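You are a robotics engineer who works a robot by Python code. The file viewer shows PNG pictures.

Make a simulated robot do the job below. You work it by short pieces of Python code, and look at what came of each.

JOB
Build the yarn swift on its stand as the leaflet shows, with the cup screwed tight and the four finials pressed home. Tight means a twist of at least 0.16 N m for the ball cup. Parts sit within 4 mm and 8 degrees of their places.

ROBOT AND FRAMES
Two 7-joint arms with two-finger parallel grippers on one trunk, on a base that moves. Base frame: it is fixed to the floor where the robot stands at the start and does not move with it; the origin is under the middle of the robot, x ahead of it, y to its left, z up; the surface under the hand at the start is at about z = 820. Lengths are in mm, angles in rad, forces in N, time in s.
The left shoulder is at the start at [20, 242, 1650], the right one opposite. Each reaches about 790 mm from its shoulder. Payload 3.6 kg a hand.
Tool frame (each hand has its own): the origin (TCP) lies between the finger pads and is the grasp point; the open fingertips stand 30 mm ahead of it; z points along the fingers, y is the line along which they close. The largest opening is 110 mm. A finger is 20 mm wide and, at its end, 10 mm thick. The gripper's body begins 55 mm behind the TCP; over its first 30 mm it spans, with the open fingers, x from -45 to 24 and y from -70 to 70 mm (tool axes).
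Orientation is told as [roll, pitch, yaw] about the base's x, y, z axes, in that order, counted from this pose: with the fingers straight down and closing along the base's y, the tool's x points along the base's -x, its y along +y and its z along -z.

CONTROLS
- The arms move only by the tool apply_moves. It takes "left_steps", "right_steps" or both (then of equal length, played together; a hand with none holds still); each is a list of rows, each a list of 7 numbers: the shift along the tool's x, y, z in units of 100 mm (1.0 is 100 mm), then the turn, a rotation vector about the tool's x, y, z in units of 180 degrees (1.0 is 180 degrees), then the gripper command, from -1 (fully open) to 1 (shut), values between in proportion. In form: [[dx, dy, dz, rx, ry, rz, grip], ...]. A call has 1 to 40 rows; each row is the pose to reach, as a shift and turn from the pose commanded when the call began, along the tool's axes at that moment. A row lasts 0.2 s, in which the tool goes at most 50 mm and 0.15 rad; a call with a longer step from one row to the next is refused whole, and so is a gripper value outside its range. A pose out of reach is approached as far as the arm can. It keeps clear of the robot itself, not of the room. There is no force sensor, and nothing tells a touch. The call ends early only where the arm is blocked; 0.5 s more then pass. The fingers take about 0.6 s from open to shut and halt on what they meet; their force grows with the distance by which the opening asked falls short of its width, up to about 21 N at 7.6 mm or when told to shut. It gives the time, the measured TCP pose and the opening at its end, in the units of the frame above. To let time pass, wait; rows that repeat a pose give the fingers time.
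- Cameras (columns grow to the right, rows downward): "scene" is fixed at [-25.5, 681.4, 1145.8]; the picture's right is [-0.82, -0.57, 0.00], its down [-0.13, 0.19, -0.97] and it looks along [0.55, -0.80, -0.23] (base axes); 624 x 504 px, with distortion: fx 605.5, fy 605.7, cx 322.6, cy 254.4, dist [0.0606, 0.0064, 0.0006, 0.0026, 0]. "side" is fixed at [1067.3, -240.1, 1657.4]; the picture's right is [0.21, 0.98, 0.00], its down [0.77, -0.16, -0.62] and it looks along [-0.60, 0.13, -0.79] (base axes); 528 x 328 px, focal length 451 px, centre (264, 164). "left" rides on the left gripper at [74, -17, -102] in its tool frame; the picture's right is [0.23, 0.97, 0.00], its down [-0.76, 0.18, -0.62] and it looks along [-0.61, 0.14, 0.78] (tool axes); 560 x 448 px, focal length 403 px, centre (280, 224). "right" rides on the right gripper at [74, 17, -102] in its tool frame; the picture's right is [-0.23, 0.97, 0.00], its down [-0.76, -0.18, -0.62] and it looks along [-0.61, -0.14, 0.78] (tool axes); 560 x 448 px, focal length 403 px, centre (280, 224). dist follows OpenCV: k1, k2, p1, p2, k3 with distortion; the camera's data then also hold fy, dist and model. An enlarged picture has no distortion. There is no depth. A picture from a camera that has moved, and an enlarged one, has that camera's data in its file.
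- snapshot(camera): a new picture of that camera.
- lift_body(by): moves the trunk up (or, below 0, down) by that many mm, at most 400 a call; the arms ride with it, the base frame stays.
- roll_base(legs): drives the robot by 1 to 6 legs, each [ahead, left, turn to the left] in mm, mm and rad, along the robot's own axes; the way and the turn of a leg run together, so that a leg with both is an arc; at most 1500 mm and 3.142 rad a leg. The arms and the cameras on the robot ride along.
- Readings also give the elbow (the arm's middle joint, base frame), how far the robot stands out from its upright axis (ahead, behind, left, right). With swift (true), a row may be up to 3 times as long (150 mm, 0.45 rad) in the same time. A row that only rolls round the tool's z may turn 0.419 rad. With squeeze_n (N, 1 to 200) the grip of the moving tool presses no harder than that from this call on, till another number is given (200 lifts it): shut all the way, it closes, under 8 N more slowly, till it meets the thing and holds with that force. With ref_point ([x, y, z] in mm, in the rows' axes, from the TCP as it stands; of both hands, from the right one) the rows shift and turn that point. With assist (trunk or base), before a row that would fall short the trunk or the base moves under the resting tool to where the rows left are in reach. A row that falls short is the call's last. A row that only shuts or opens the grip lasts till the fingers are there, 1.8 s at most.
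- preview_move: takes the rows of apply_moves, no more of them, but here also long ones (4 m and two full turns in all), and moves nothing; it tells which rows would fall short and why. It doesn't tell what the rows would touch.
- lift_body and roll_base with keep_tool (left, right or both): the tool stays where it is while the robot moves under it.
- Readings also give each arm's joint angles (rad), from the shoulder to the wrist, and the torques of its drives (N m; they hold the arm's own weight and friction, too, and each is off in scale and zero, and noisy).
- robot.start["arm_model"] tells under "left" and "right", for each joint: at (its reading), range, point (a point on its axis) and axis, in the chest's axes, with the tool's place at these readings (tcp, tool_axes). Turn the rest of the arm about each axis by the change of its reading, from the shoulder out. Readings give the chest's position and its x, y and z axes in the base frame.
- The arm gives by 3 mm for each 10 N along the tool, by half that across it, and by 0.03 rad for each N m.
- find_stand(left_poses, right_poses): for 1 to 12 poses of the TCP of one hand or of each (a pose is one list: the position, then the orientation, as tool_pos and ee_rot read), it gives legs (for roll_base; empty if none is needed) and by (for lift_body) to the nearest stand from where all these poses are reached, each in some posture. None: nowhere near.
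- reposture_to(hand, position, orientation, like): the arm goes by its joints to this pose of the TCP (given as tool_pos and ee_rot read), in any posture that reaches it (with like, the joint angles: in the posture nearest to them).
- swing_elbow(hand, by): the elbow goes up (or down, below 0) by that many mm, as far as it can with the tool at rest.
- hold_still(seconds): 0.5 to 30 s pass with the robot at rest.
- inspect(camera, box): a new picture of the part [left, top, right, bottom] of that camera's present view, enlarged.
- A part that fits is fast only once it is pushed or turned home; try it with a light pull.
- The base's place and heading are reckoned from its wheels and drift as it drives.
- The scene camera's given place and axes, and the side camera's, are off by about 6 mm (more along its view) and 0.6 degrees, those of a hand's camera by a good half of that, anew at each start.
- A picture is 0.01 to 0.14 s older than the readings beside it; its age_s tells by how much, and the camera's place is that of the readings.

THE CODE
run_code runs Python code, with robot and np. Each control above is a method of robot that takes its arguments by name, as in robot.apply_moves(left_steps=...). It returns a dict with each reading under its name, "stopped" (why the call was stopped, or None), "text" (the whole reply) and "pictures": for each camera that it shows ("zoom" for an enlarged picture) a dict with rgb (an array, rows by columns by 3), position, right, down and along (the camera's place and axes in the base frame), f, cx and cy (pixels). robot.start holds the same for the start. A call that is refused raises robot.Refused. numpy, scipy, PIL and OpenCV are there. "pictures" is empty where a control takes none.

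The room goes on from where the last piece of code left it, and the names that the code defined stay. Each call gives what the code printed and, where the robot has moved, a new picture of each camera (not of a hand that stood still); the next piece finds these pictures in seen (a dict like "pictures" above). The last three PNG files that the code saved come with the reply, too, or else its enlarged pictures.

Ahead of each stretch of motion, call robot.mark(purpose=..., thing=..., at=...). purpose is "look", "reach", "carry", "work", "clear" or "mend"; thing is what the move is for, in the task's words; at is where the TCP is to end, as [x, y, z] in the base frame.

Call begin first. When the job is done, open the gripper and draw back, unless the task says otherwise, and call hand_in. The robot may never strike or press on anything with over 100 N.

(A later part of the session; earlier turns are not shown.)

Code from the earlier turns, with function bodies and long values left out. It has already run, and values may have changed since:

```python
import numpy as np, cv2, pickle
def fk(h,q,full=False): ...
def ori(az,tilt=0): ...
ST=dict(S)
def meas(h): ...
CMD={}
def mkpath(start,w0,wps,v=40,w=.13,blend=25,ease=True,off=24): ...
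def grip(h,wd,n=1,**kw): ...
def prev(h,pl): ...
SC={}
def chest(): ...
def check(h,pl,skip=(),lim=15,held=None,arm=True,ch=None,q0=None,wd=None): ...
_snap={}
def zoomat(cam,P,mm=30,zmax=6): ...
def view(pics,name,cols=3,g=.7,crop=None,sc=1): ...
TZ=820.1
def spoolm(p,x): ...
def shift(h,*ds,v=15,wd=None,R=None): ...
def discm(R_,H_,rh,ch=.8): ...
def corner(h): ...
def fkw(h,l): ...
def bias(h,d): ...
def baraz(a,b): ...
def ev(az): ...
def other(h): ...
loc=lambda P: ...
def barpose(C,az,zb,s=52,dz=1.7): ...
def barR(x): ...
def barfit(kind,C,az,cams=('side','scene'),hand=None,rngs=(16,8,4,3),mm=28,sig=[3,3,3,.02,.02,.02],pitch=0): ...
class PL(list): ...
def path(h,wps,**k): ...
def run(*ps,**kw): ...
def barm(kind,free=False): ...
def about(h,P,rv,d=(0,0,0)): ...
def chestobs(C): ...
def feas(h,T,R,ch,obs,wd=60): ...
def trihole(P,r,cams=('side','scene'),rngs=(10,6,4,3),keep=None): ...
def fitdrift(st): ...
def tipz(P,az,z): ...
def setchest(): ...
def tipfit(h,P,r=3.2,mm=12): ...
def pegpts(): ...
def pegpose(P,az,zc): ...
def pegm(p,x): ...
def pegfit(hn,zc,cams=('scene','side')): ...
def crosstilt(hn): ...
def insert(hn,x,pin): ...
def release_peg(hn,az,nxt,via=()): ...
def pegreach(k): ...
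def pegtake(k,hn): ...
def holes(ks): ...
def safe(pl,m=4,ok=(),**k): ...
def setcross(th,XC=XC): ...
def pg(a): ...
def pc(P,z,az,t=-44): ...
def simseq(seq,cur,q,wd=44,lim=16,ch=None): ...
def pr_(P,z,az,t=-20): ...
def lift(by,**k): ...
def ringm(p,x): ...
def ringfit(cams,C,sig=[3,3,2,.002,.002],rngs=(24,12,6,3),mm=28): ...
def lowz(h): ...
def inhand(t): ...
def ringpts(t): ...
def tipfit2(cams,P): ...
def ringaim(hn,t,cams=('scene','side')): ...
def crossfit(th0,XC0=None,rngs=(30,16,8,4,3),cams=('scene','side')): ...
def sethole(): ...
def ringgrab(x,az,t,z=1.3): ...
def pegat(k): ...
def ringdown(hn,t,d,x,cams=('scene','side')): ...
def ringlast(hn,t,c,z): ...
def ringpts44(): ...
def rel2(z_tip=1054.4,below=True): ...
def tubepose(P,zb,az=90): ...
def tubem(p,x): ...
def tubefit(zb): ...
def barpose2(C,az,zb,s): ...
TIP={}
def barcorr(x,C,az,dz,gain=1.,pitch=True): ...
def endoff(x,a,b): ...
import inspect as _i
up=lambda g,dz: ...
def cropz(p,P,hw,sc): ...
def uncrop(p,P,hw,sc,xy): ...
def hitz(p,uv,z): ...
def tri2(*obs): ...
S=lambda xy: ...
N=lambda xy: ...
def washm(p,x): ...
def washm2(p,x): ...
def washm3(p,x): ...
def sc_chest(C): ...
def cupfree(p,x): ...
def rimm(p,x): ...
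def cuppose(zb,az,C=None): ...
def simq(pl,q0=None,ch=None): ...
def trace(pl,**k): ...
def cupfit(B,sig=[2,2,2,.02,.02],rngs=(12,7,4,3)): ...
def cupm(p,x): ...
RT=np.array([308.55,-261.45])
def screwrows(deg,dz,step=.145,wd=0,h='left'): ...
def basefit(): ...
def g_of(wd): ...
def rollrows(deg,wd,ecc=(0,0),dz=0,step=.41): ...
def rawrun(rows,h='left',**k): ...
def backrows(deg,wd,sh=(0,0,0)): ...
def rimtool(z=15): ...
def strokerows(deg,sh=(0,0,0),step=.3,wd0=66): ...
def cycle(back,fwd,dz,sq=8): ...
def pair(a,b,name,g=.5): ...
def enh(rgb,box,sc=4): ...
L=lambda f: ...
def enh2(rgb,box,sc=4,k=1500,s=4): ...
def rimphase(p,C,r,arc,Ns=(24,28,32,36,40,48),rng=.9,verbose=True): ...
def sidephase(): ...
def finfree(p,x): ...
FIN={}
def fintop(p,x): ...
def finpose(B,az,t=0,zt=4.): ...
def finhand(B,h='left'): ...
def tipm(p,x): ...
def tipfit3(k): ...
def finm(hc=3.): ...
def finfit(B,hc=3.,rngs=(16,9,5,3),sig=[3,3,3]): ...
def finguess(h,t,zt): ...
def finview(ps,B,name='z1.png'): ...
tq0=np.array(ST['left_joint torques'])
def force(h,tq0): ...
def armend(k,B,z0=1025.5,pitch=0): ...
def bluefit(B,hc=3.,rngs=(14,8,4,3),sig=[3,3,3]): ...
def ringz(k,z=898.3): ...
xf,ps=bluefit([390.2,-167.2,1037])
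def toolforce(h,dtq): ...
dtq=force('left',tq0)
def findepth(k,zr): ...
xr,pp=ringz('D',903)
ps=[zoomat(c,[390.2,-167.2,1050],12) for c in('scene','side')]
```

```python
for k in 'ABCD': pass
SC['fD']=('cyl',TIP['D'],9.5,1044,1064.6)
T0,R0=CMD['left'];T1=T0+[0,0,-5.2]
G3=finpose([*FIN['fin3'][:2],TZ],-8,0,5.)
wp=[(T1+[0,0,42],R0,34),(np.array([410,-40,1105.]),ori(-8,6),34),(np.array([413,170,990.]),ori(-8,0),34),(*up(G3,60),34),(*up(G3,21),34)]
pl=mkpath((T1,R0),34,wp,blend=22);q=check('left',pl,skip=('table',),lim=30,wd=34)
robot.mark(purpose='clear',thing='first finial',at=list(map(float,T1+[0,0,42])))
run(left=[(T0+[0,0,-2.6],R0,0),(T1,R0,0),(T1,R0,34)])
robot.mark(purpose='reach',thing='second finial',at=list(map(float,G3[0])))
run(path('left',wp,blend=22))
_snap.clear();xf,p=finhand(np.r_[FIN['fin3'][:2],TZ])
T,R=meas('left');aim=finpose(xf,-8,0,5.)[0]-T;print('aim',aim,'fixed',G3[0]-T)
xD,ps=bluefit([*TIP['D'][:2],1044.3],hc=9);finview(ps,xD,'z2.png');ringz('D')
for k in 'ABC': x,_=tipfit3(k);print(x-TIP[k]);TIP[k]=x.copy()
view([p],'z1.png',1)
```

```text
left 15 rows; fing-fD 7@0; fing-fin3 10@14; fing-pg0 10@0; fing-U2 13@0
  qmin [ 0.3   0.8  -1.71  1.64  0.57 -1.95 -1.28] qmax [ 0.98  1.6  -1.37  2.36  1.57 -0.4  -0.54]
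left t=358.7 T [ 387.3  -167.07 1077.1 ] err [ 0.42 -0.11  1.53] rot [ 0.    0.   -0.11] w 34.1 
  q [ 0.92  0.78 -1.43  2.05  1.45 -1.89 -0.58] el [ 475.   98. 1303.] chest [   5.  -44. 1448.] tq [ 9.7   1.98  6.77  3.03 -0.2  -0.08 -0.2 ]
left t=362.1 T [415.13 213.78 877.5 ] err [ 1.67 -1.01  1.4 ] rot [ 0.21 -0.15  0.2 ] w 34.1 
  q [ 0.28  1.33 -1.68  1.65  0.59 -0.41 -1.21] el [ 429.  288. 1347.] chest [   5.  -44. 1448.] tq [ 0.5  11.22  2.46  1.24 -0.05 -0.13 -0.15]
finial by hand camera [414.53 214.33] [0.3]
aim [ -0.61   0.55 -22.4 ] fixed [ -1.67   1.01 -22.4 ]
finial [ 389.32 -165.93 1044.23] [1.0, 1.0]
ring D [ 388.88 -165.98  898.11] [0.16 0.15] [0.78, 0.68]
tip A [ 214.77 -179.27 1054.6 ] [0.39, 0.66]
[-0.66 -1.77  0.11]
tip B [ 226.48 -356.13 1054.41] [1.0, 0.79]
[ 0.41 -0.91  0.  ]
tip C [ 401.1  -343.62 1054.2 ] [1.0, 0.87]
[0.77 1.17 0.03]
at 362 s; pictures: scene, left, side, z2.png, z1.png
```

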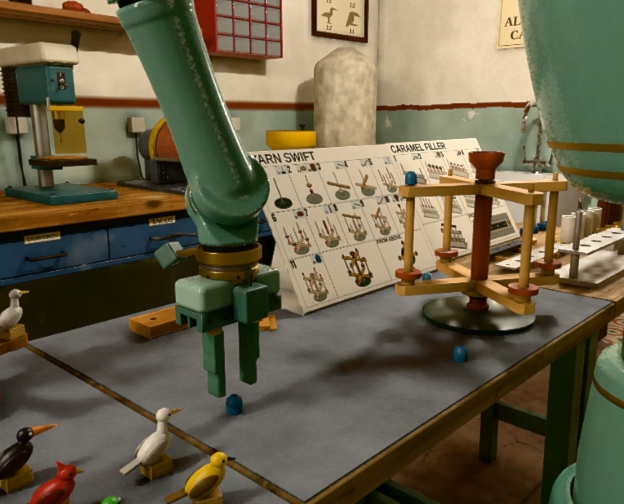

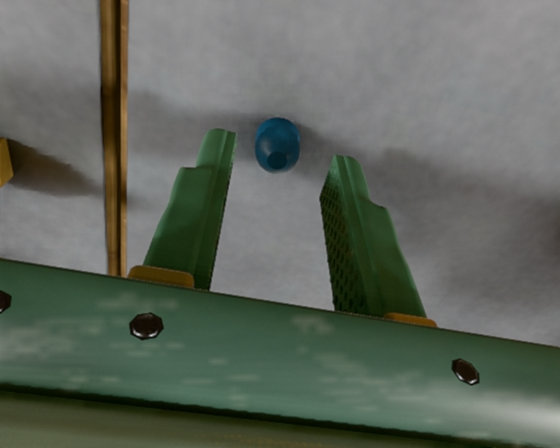

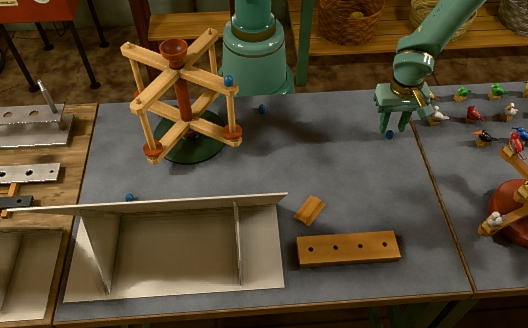

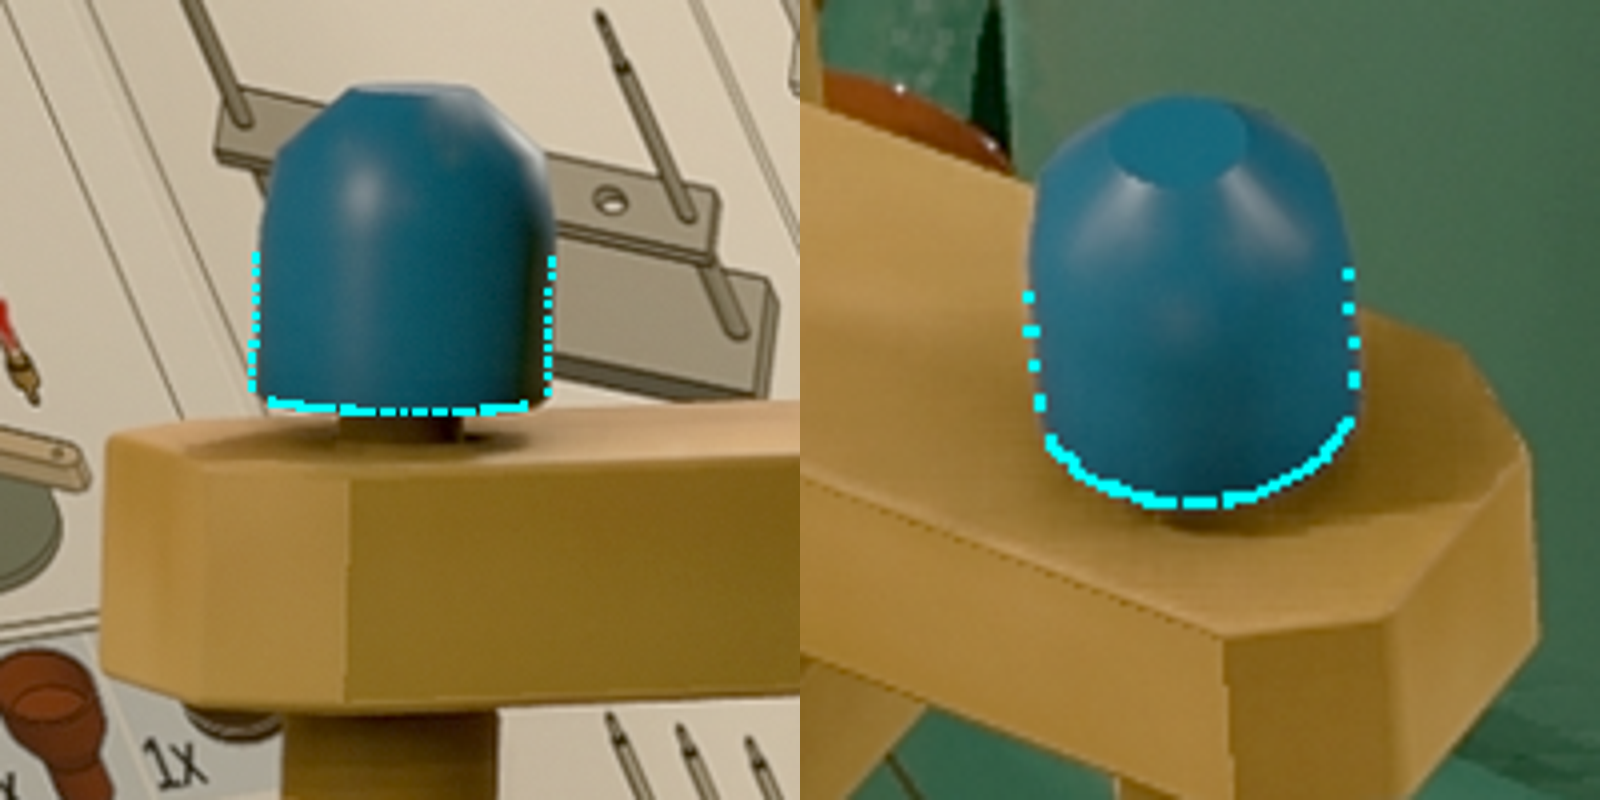

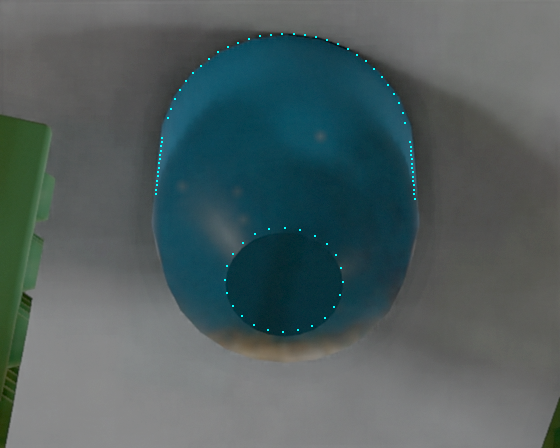

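```python
run(shift('left',[-1.0,.7,-10],[-1.0,.7,-21.7],v=14,wd=32))
grip('left',0)
assert 15<ST['left_grip_width']<20
SC.pop('fin3');T0,R0=CMD['left'];Tm=meas('left')[0]
HFIN=np.array([[9.5*np.cos(a),9.5*np.sin(a),35] for a in np.linspace(0,6.28,9)])
def hoverpose(k,az,dz=9,zt=5.): return finpose(TIP[k]+[0,0,dz],az,0,zt)
HB=hoverpose('B',-15,10)
wp=[(T0+[0,0,70],R0),(np.array([400,10,1075.]),ori(-10)),(np.array([300,-170,1145.]),ori(-12)),up(HB,40),HB]
pl=path('left',wp,blend=28);safe(pl,m=6,held=HFIN,wd=18,skip=('table',),lim=35);print(prev('left',pl))
robot.mark(purpose='carry',thing='second finial',at=list(map(float,HB[0]+[0,0,-20])))
run(pl)
xf,ps=bluefit(finguess('left',0,5),rngs=(20,12,6,3));finview(ps,xf)
TIP['B']=tipfit3('B')[0].copy();print('off',xf-TIP['B'])
```

```text
left t=363.0 T [413.29 215.74 855.9 ] err [0.83 0.26 1.5 ] rot [ 0.15 -0.14 -0.15] w 32.3 
  q [ 0.26  1.26 -1.68  1.55  0.57 -0.37 -1.21] el [ 426.  280. 1327.] chest [   5.  -44. 1448.] tq [ 0.62 11.47  2.27  1.37 -0.09 -0.13 -0.1 ]
left t=363.6 T [413.39 215.74 855.7 ] err [0.93 0.26 1.3 ] rot [ 0.27 -0.15 -0.15] w 17.6 
  q [ 0.26  1.26 -1.68  1.55  0.57 -0.37 -1.22] el [ 427.  281. 1326.] chest [   5.  -44. 1448.] tq [ 1.24 11.14  2.11  1.07 -0.03 -0.05 -0.15]
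left 21 rows; held-pg2 10@20; fing-pg2 15@20; held-cup 18@16; held-U2 22@20; fing-cup 22@16; upper-chest 25@20; fing-U2 27@20
  qmin [ 0.27  0.04 -1.68  1.44  0.58 -2.06 -1.25] qmax [ 1.13  1.52 -1.38  2.37  1.84 -0.4  -0.33]
every row is in reach
left t=368.9 T [ 226.7  -354.89 1097.4 ] err [ 0.22  1.25 -2.01] rot [-0.04  0.07  0.15] w 17.6 
  q [ 1.06  0.04 -1.44  1.44  1.67 -1.94 -0.59] el [ 370. -103. 1295.] chest [   4.  -44. 1451.] tq [12.27 -2.39  6.88  3.46 -0.01  0.01 -0.16]
finial [ 225.13 -355.77 1063.96] [0.6, 0.92]
tip B [ 226.52 -356.16 1054.58] [0.82, 0.87]
off [-1.38  0.39  9.38]
at 369 s; pictures: scene, left, side, z1.png
```

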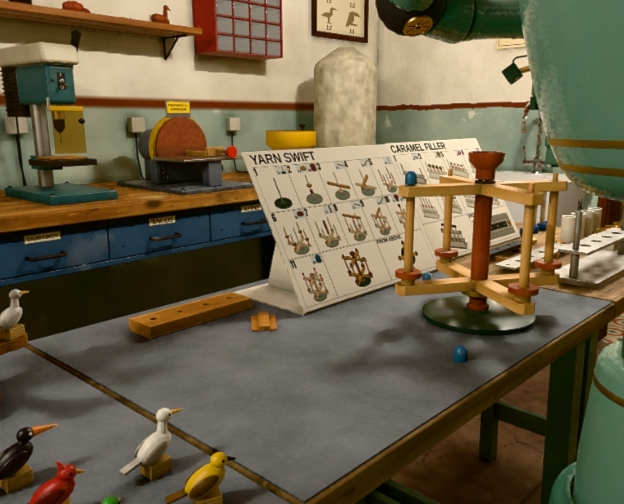

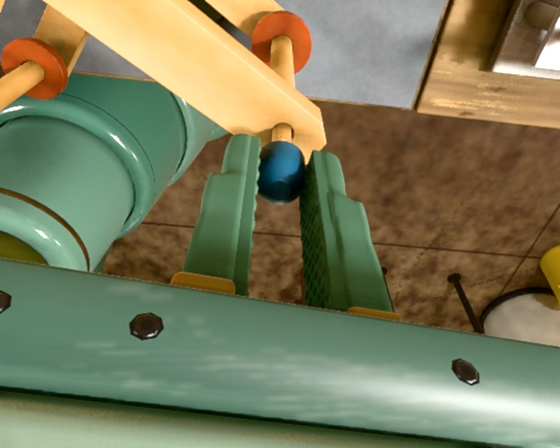

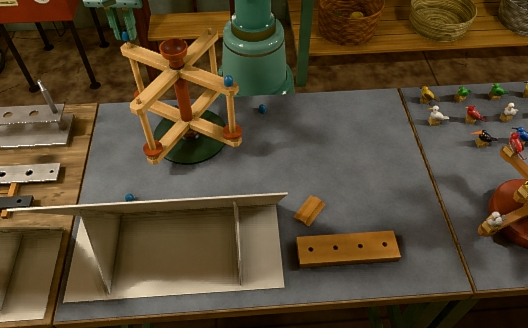

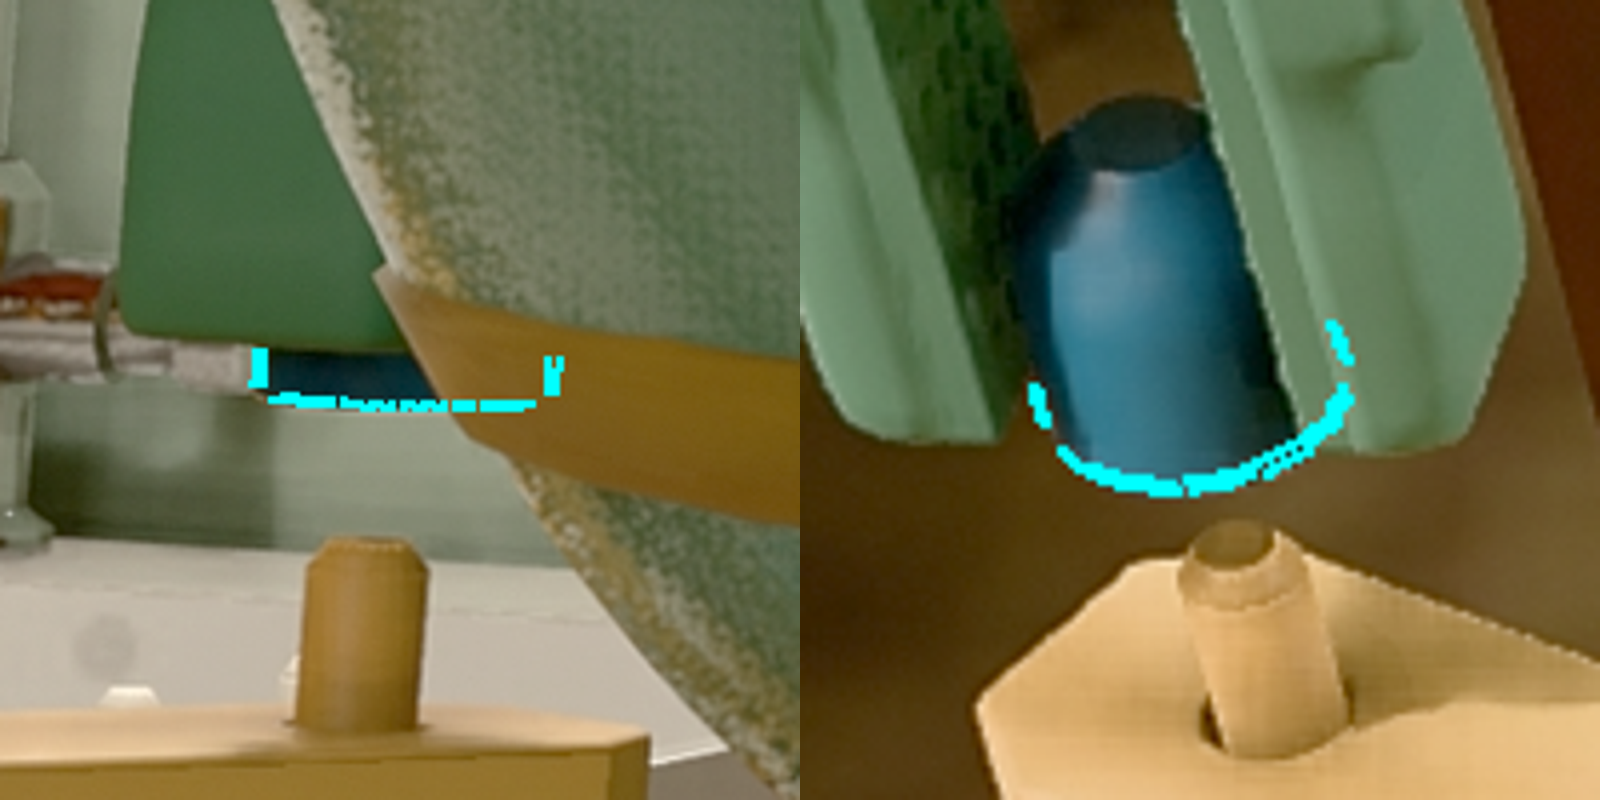

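```python
dl=np.array([1.4,-.4,0])
run(shift('left',dl+[0,0,-2.5],dl+[0,0,-7],v=6))
xf,ps=bluefit(TIP['B']+[0,0,2.5],rngs=(12,6,3));finview(ps,xf);print('off',xf-TIP['B'])
```

```text
left t=369.6 T [ 226.32 -356.1  1091.  ] err [-1.56  0.44 -1.41] rot [0.07 0.04 0.26] w 17.6 
  q [ 1.04  0.05 -1.44  1.43  1.65 -1.93 -0.61] el [ 370. -104. 1293.] chest [   4.  -44. 1451.] tq [12.51 -2.51  6.7   3.47 -0.09  0.06 -0.19]
finial [ 227.26 -355.03 1057.12] [0.98, 0.95]
off [0.74 1.13 2.54]
at 370 s; pictures: scene, left, side, z1.png
```

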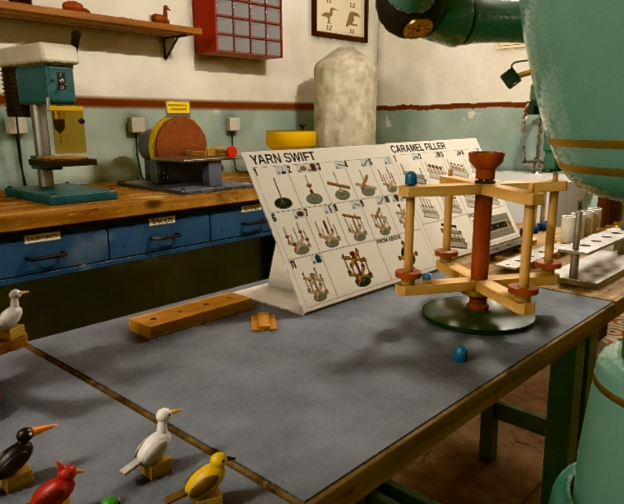

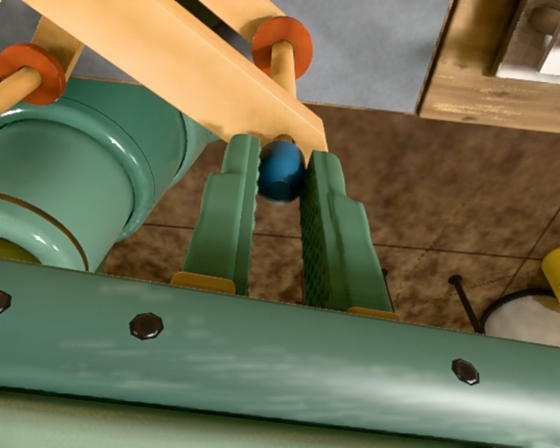

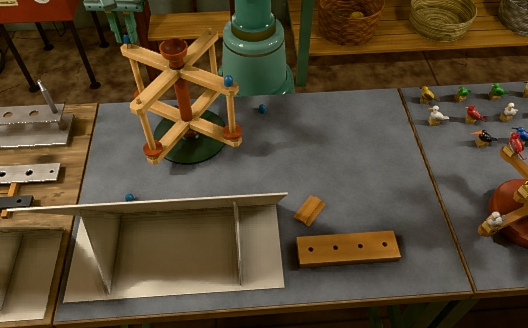

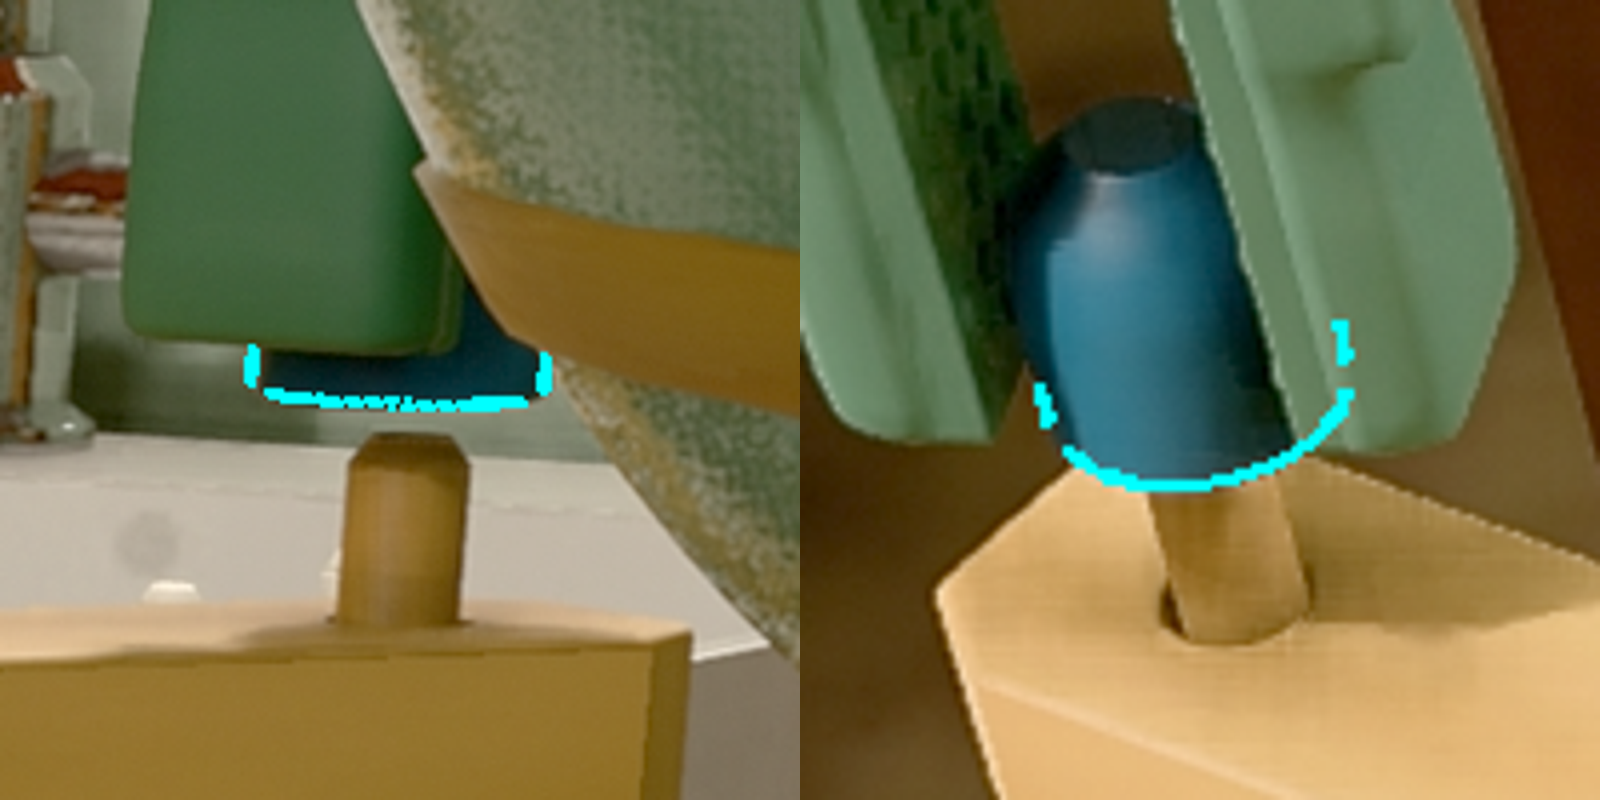

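```python
dl=np.array([-.6,-.95,0]);T,R=CMD['left']
run(left=[(T+dl+[0,0,-.6],R,0),(T+dl+[0,0,-2],R,0),(T+dl+[0,0,-4.5],R,0),(T+dl+[0,0,-7.5],R,0)])
tq0=np.array(ST['left_joint torques'])
xf,ps=bluefit(TIP['B']+[0,0,-4.8],rngs=(14,8,3));finview(ps,xf);print('off',xf-TIP['B']);xr,_=ringz('B');print('depth',156.1-xf[2]+xr[2])
```

```text
left t=370.7 T [ 227.05 -357.28 1082.9 ] err [-0.23  0.2  -2.01] rot [0.08 0.1  0.15] w 17.6 
  q [ 1.03  0.04 -1.45  1.4   1.63 -1.91 -0.64] el [ 366. -103. 1290.] chest [   4.  -44. 1451.] tq [12.75 -3.12  6.81  3.63 -0.08  0.01 -0.15]
finial [ 227.44 -356.99 1049.36] [1.0, 0.92]
off [ 0.92 -0.83 -5.22]
ring B [ 226.24 -355.75  898.35] [0.29 0.28] [0.72, 0.33]
depth 5.090859000725345
at 371 s; pictures: scene, left, side, z1.png
```

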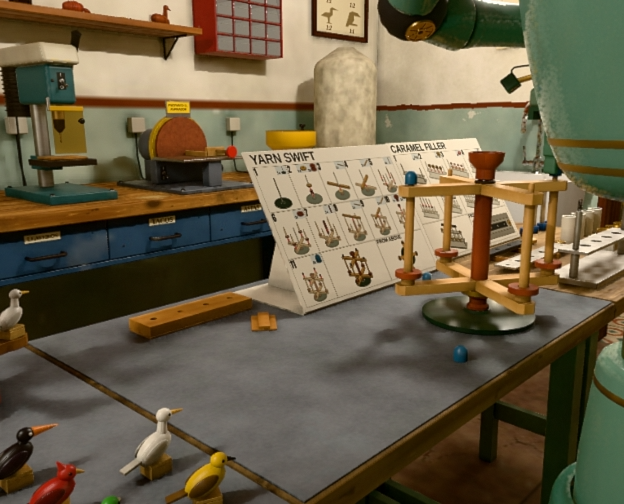

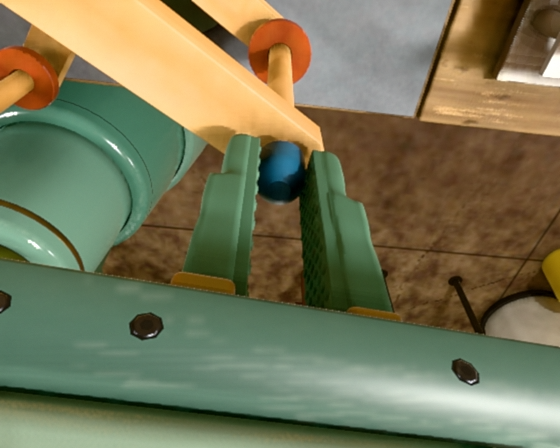

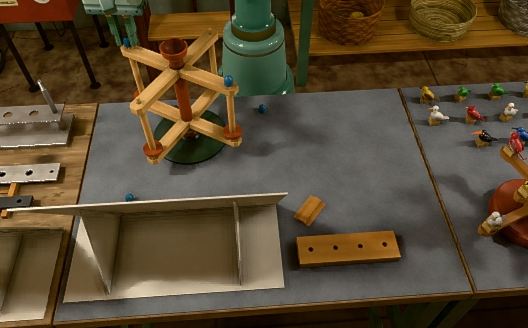

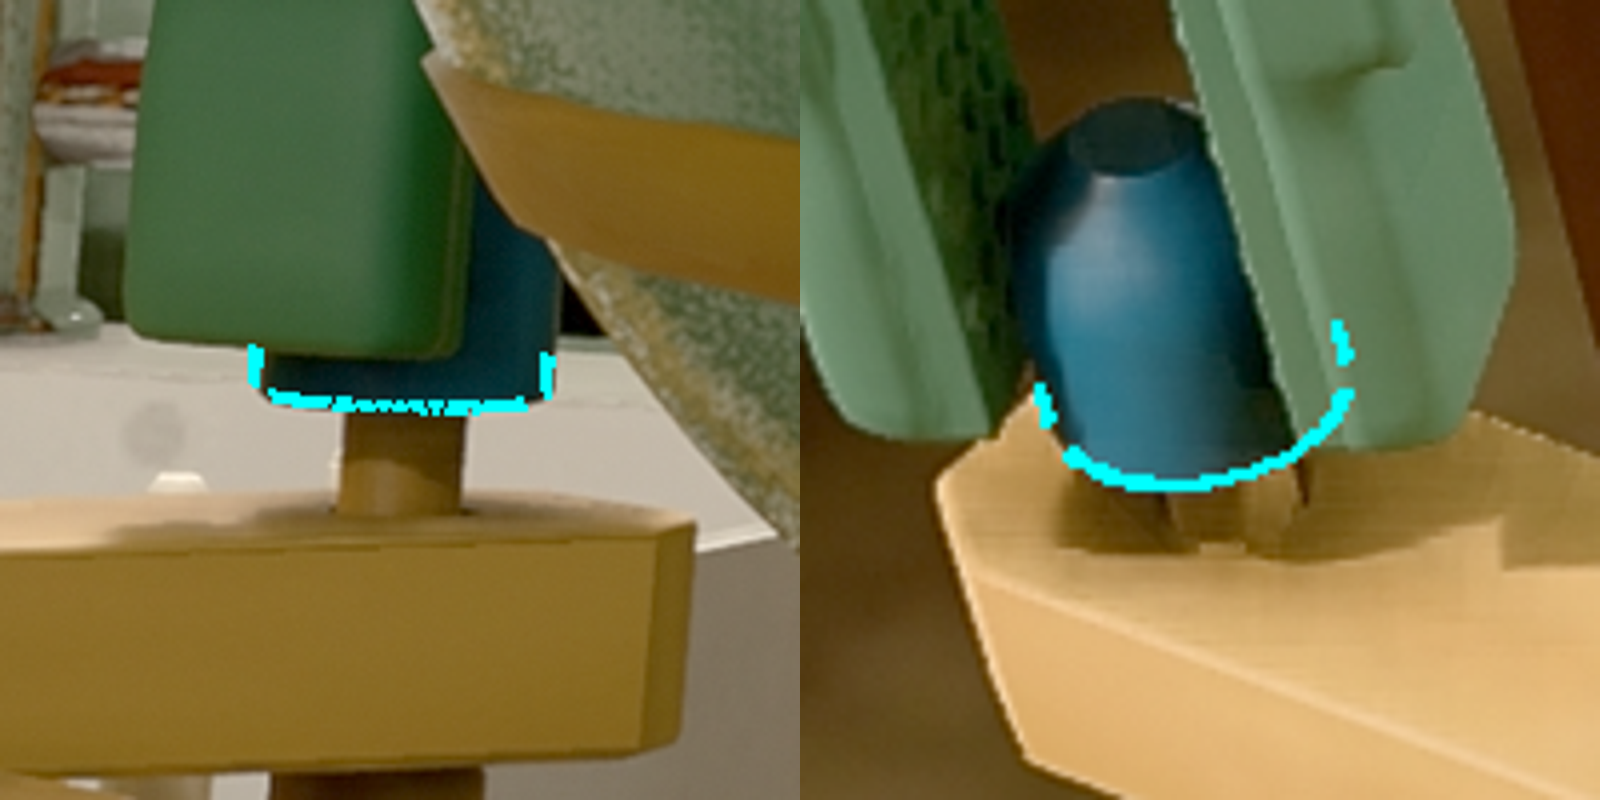

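```python
robot.mark(purpose='work',thing='second finial',at=list(map(float,CMD['left'][0]+[0,0,-12])))
z0=xf[2];Tz0=CMD['left'][0][2]
run(shift('left',[0,0,-16.5],v=3.5))
print('force',toolforce('left',force('left',tq0)))
xf,ps=bluefit([*xf[:2],1038],rngs=(14,8,3));finview(ps,xf);xr,_=ringz('B',892);print('depth',156.1-xf[2]+xr[2])
```

```text
left t=372.1 T [ 227.25 -357.58 1071.1 ] err [-0.03 -0.09  2.69] rot [-0.1   0.08  0.04] w 17.5 
  q [ 1.01  0.04 -1.45  1.38  1.59 -1.87 -0.67] el [ 363.  -99. 1285.] chest [   4.  -42. 1450.] tq [ 9.12 -1.86  4.39  1.45 -0.1  -0.07 -0.18]
force [ 0.08  2.78 12.06]
finial [ 227.06 -356.3  1037.9 ] [0.94, 0.84]
ring B [ 226.58 -357.05  891.76] [-0.27  0.17] [0.74, 0.27]
depth 9.964822297349883
at 372 s; pictures: scene, left, side, z1.png
```

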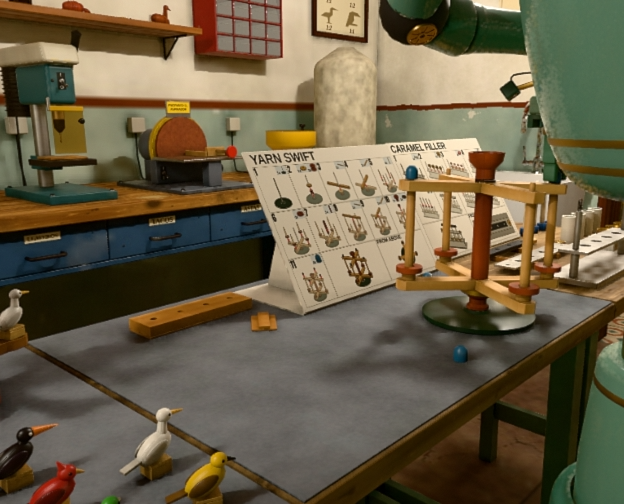

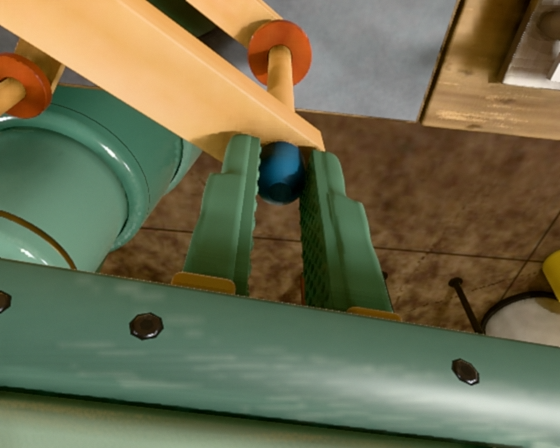

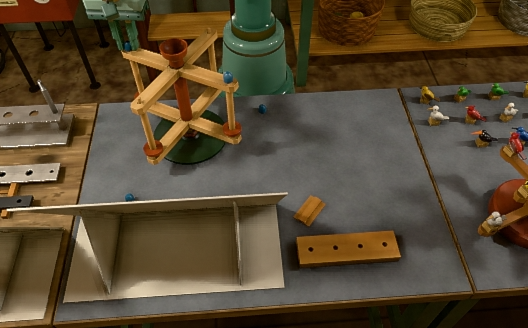

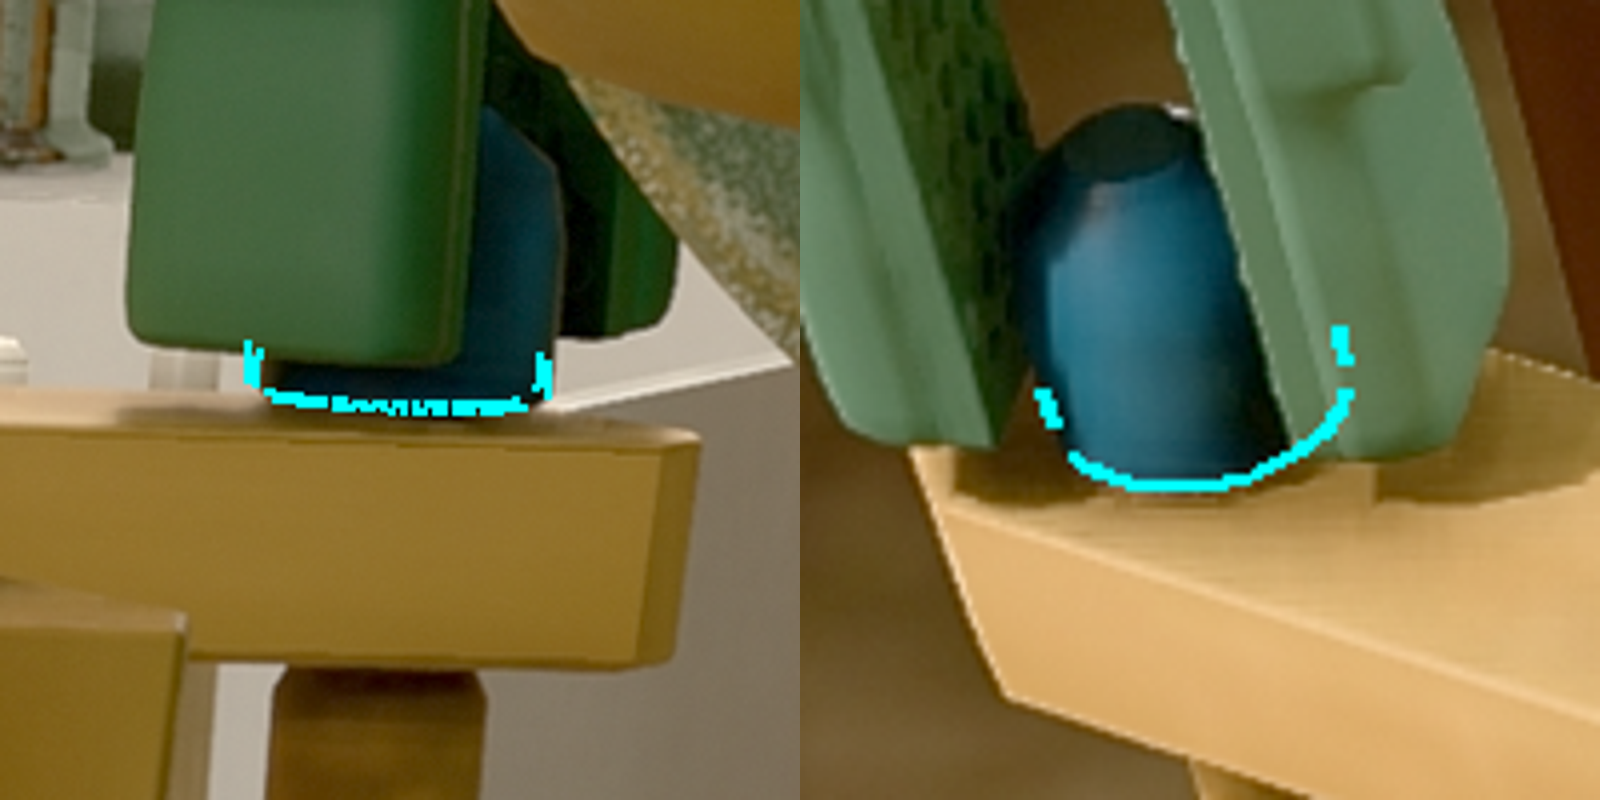

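```python
run(shift('left',[0,0,15],v=5))
xf,ps=bluefit([*xf[:2],1047.8],rngs=(14,8,3));finview(ps,xf);xr,_=ringz('B',901.5);print('depth',156.1-xf[2]+xr[2])
```

```text
left t=373.2 T [ 228.32 -355.75 1082.8 ] err [ 1.04  1.73 -0.61] rot [0.07 0.04 0.15] w 17.5 
  q [ 1.03  0.04 -1.45  1.4   1.62 -1.9  -0.64] el [ 367. -100. 1289.] chest [   6.  -43. 1451.] tq [13.27 -2.99  7.37  3.26  0.03 -0.07 -0.19]
finial [ 227.88 -355.74 1048.33] [1.0, 0.87]
ring B [ 226.82 -354.71  902.43] [-0.05  0.09] [0.78, 0.28]
depth 10.199750231962526
at 373 s; pictures: scene, left, side, z1.png
```

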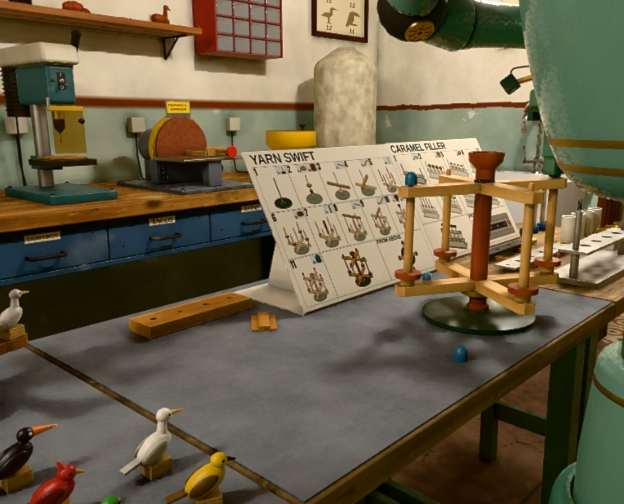

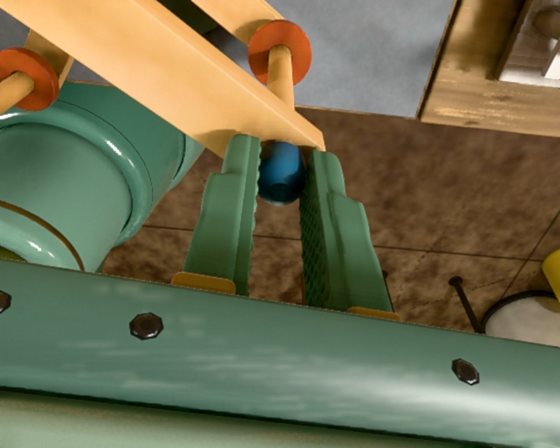

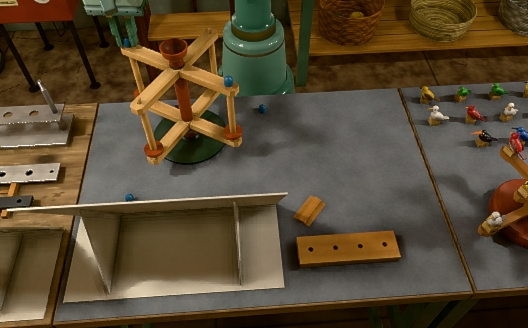

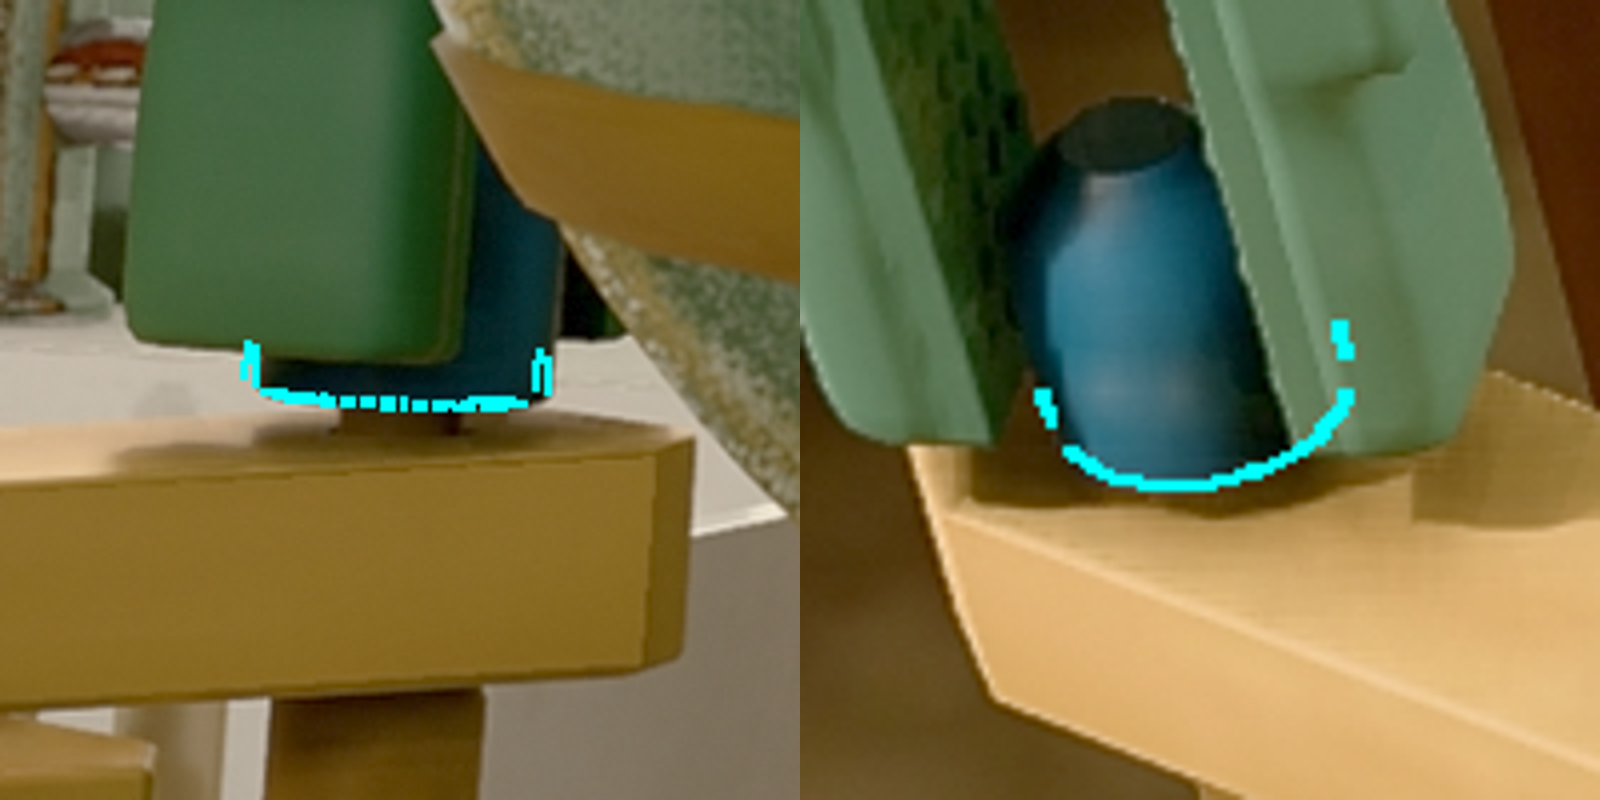

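```python
SC['fB']=('cyl',TIP['B'],9.5,1044,1064.6)
T0,R0=CMD['left'];T1=T0+[0,0,-4.1]
G1=finpose([*FIN['fin1'][:2],TZ],10,0,5.)
wp=[(T1+[0,0,58],R0,34),(np.array([290,-170,1140.]),ori(0),34),(np.array([305,-62,1075.]),ori(10),34),(*up(G1,110),34),(*up(G1,21),34)]
pl=mkpath((T1,R0),34,wp,blend=24);q=check('left',pl,skip=('table',),lim=40,wd=34)
pl=path('left',wp,blend=24);print(prev('left',pl))
```

```text
left 16 rows; fing-fB 6@0; fing-pg2 9@0; fing-fin1 10@15; fing-U2 17@0; fing-cup 19@5; upper-chest 27@0; fore-chest 32@13; body-chest 35@14; body-D2 38@14
  qmin [ 0.48  0.04 -1.63  1.43  0.85 -2.03 -0.6 ] qmax [ 1.13  0.97 -1.43  2.39  1.81 -1.32 -0.1 ]
every row is in reach
at 373 s; pictures: scene, side
```

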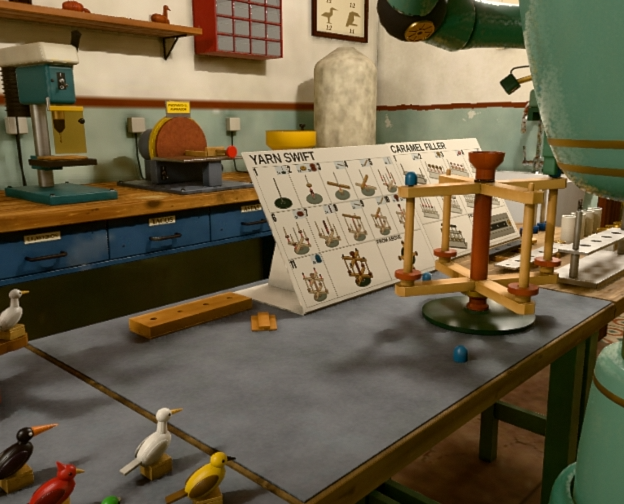

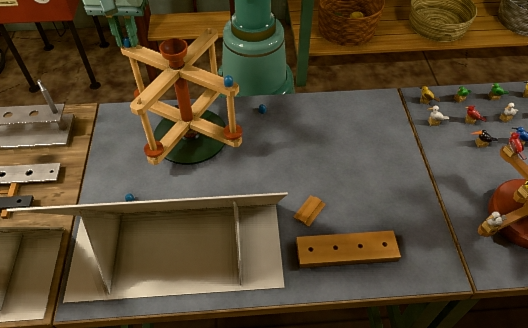

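```python
robot.mark(purpose='clear',thing='second finial',at=list(map(float,T1+[0,0,58])))
run(left=[(T0+[0,0,-2.2],R0,0),(T1,R0,0),(T1,R0,34)])
robot.mark(purpose='reach',thing='third finial',at=list(map(float,G1[0])))
run(path('left',wp,blend=24))
_snap.clear();xf,p=finhand(np.r_[FIN['fin1'][:2],TZ])
T,R=meas('left');aim=finpose(xf,10,0,5.)[0]-T;print('aim',aim,'fixed',G1[0]-T)
xB,ps=bluefit([*TIP['B'][:2],1044.3],hc=9);finview(ps,xB,'z2.png');ringz('B')
view([p,zoomat('scene',FIN['fin1']+[0,0,25],20)],'z1.png',2)
```

```text
left t=374.1 T [ 227.71 -355.47 1079.  ] err [ 0.43  2.02 -0.31] rot [0.08 0.1  0.26] w 34.7 
  q [ 1.02  0.04 -1.45  1.4   1.62 -1.9  -0.64] el [ 365. -100. 1288.] chest [   6.  -43. 1451.] tq [12.73 -2.9   6.87  3.55  0.02 -0.02 -0.15]
left t=377.8 T [261.09 -69.93 877.7 ] err [0.6  1.23 1.6 ] rot [ 0.11  0.02 -0.26] w 34.7 
  q [ 0.49  0.67 -1.64  1.76  0.86 -1.32 -0.37] el [ 400.  134. 1216.] chest [   5.  -43. 1451.] tq [ 4.87  2.86  3.94  4.24 -0.1   0.04 -0.19]
finial by hand camera [259.57 -70.89] [0.29]
aim [ -1.52  -0.96 -22.6 ] fixed [ -0.6   -1.23 -22.6 ]
finial [ 227.91 -355.68 1044.35] [1.0, 1.0]
ring B [ 227.43 -355.35  898.18] [0.04 0.88] [0.81, 0.31]
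at 378 s; pictures: scene, left, side, z2.png, z1.png
```

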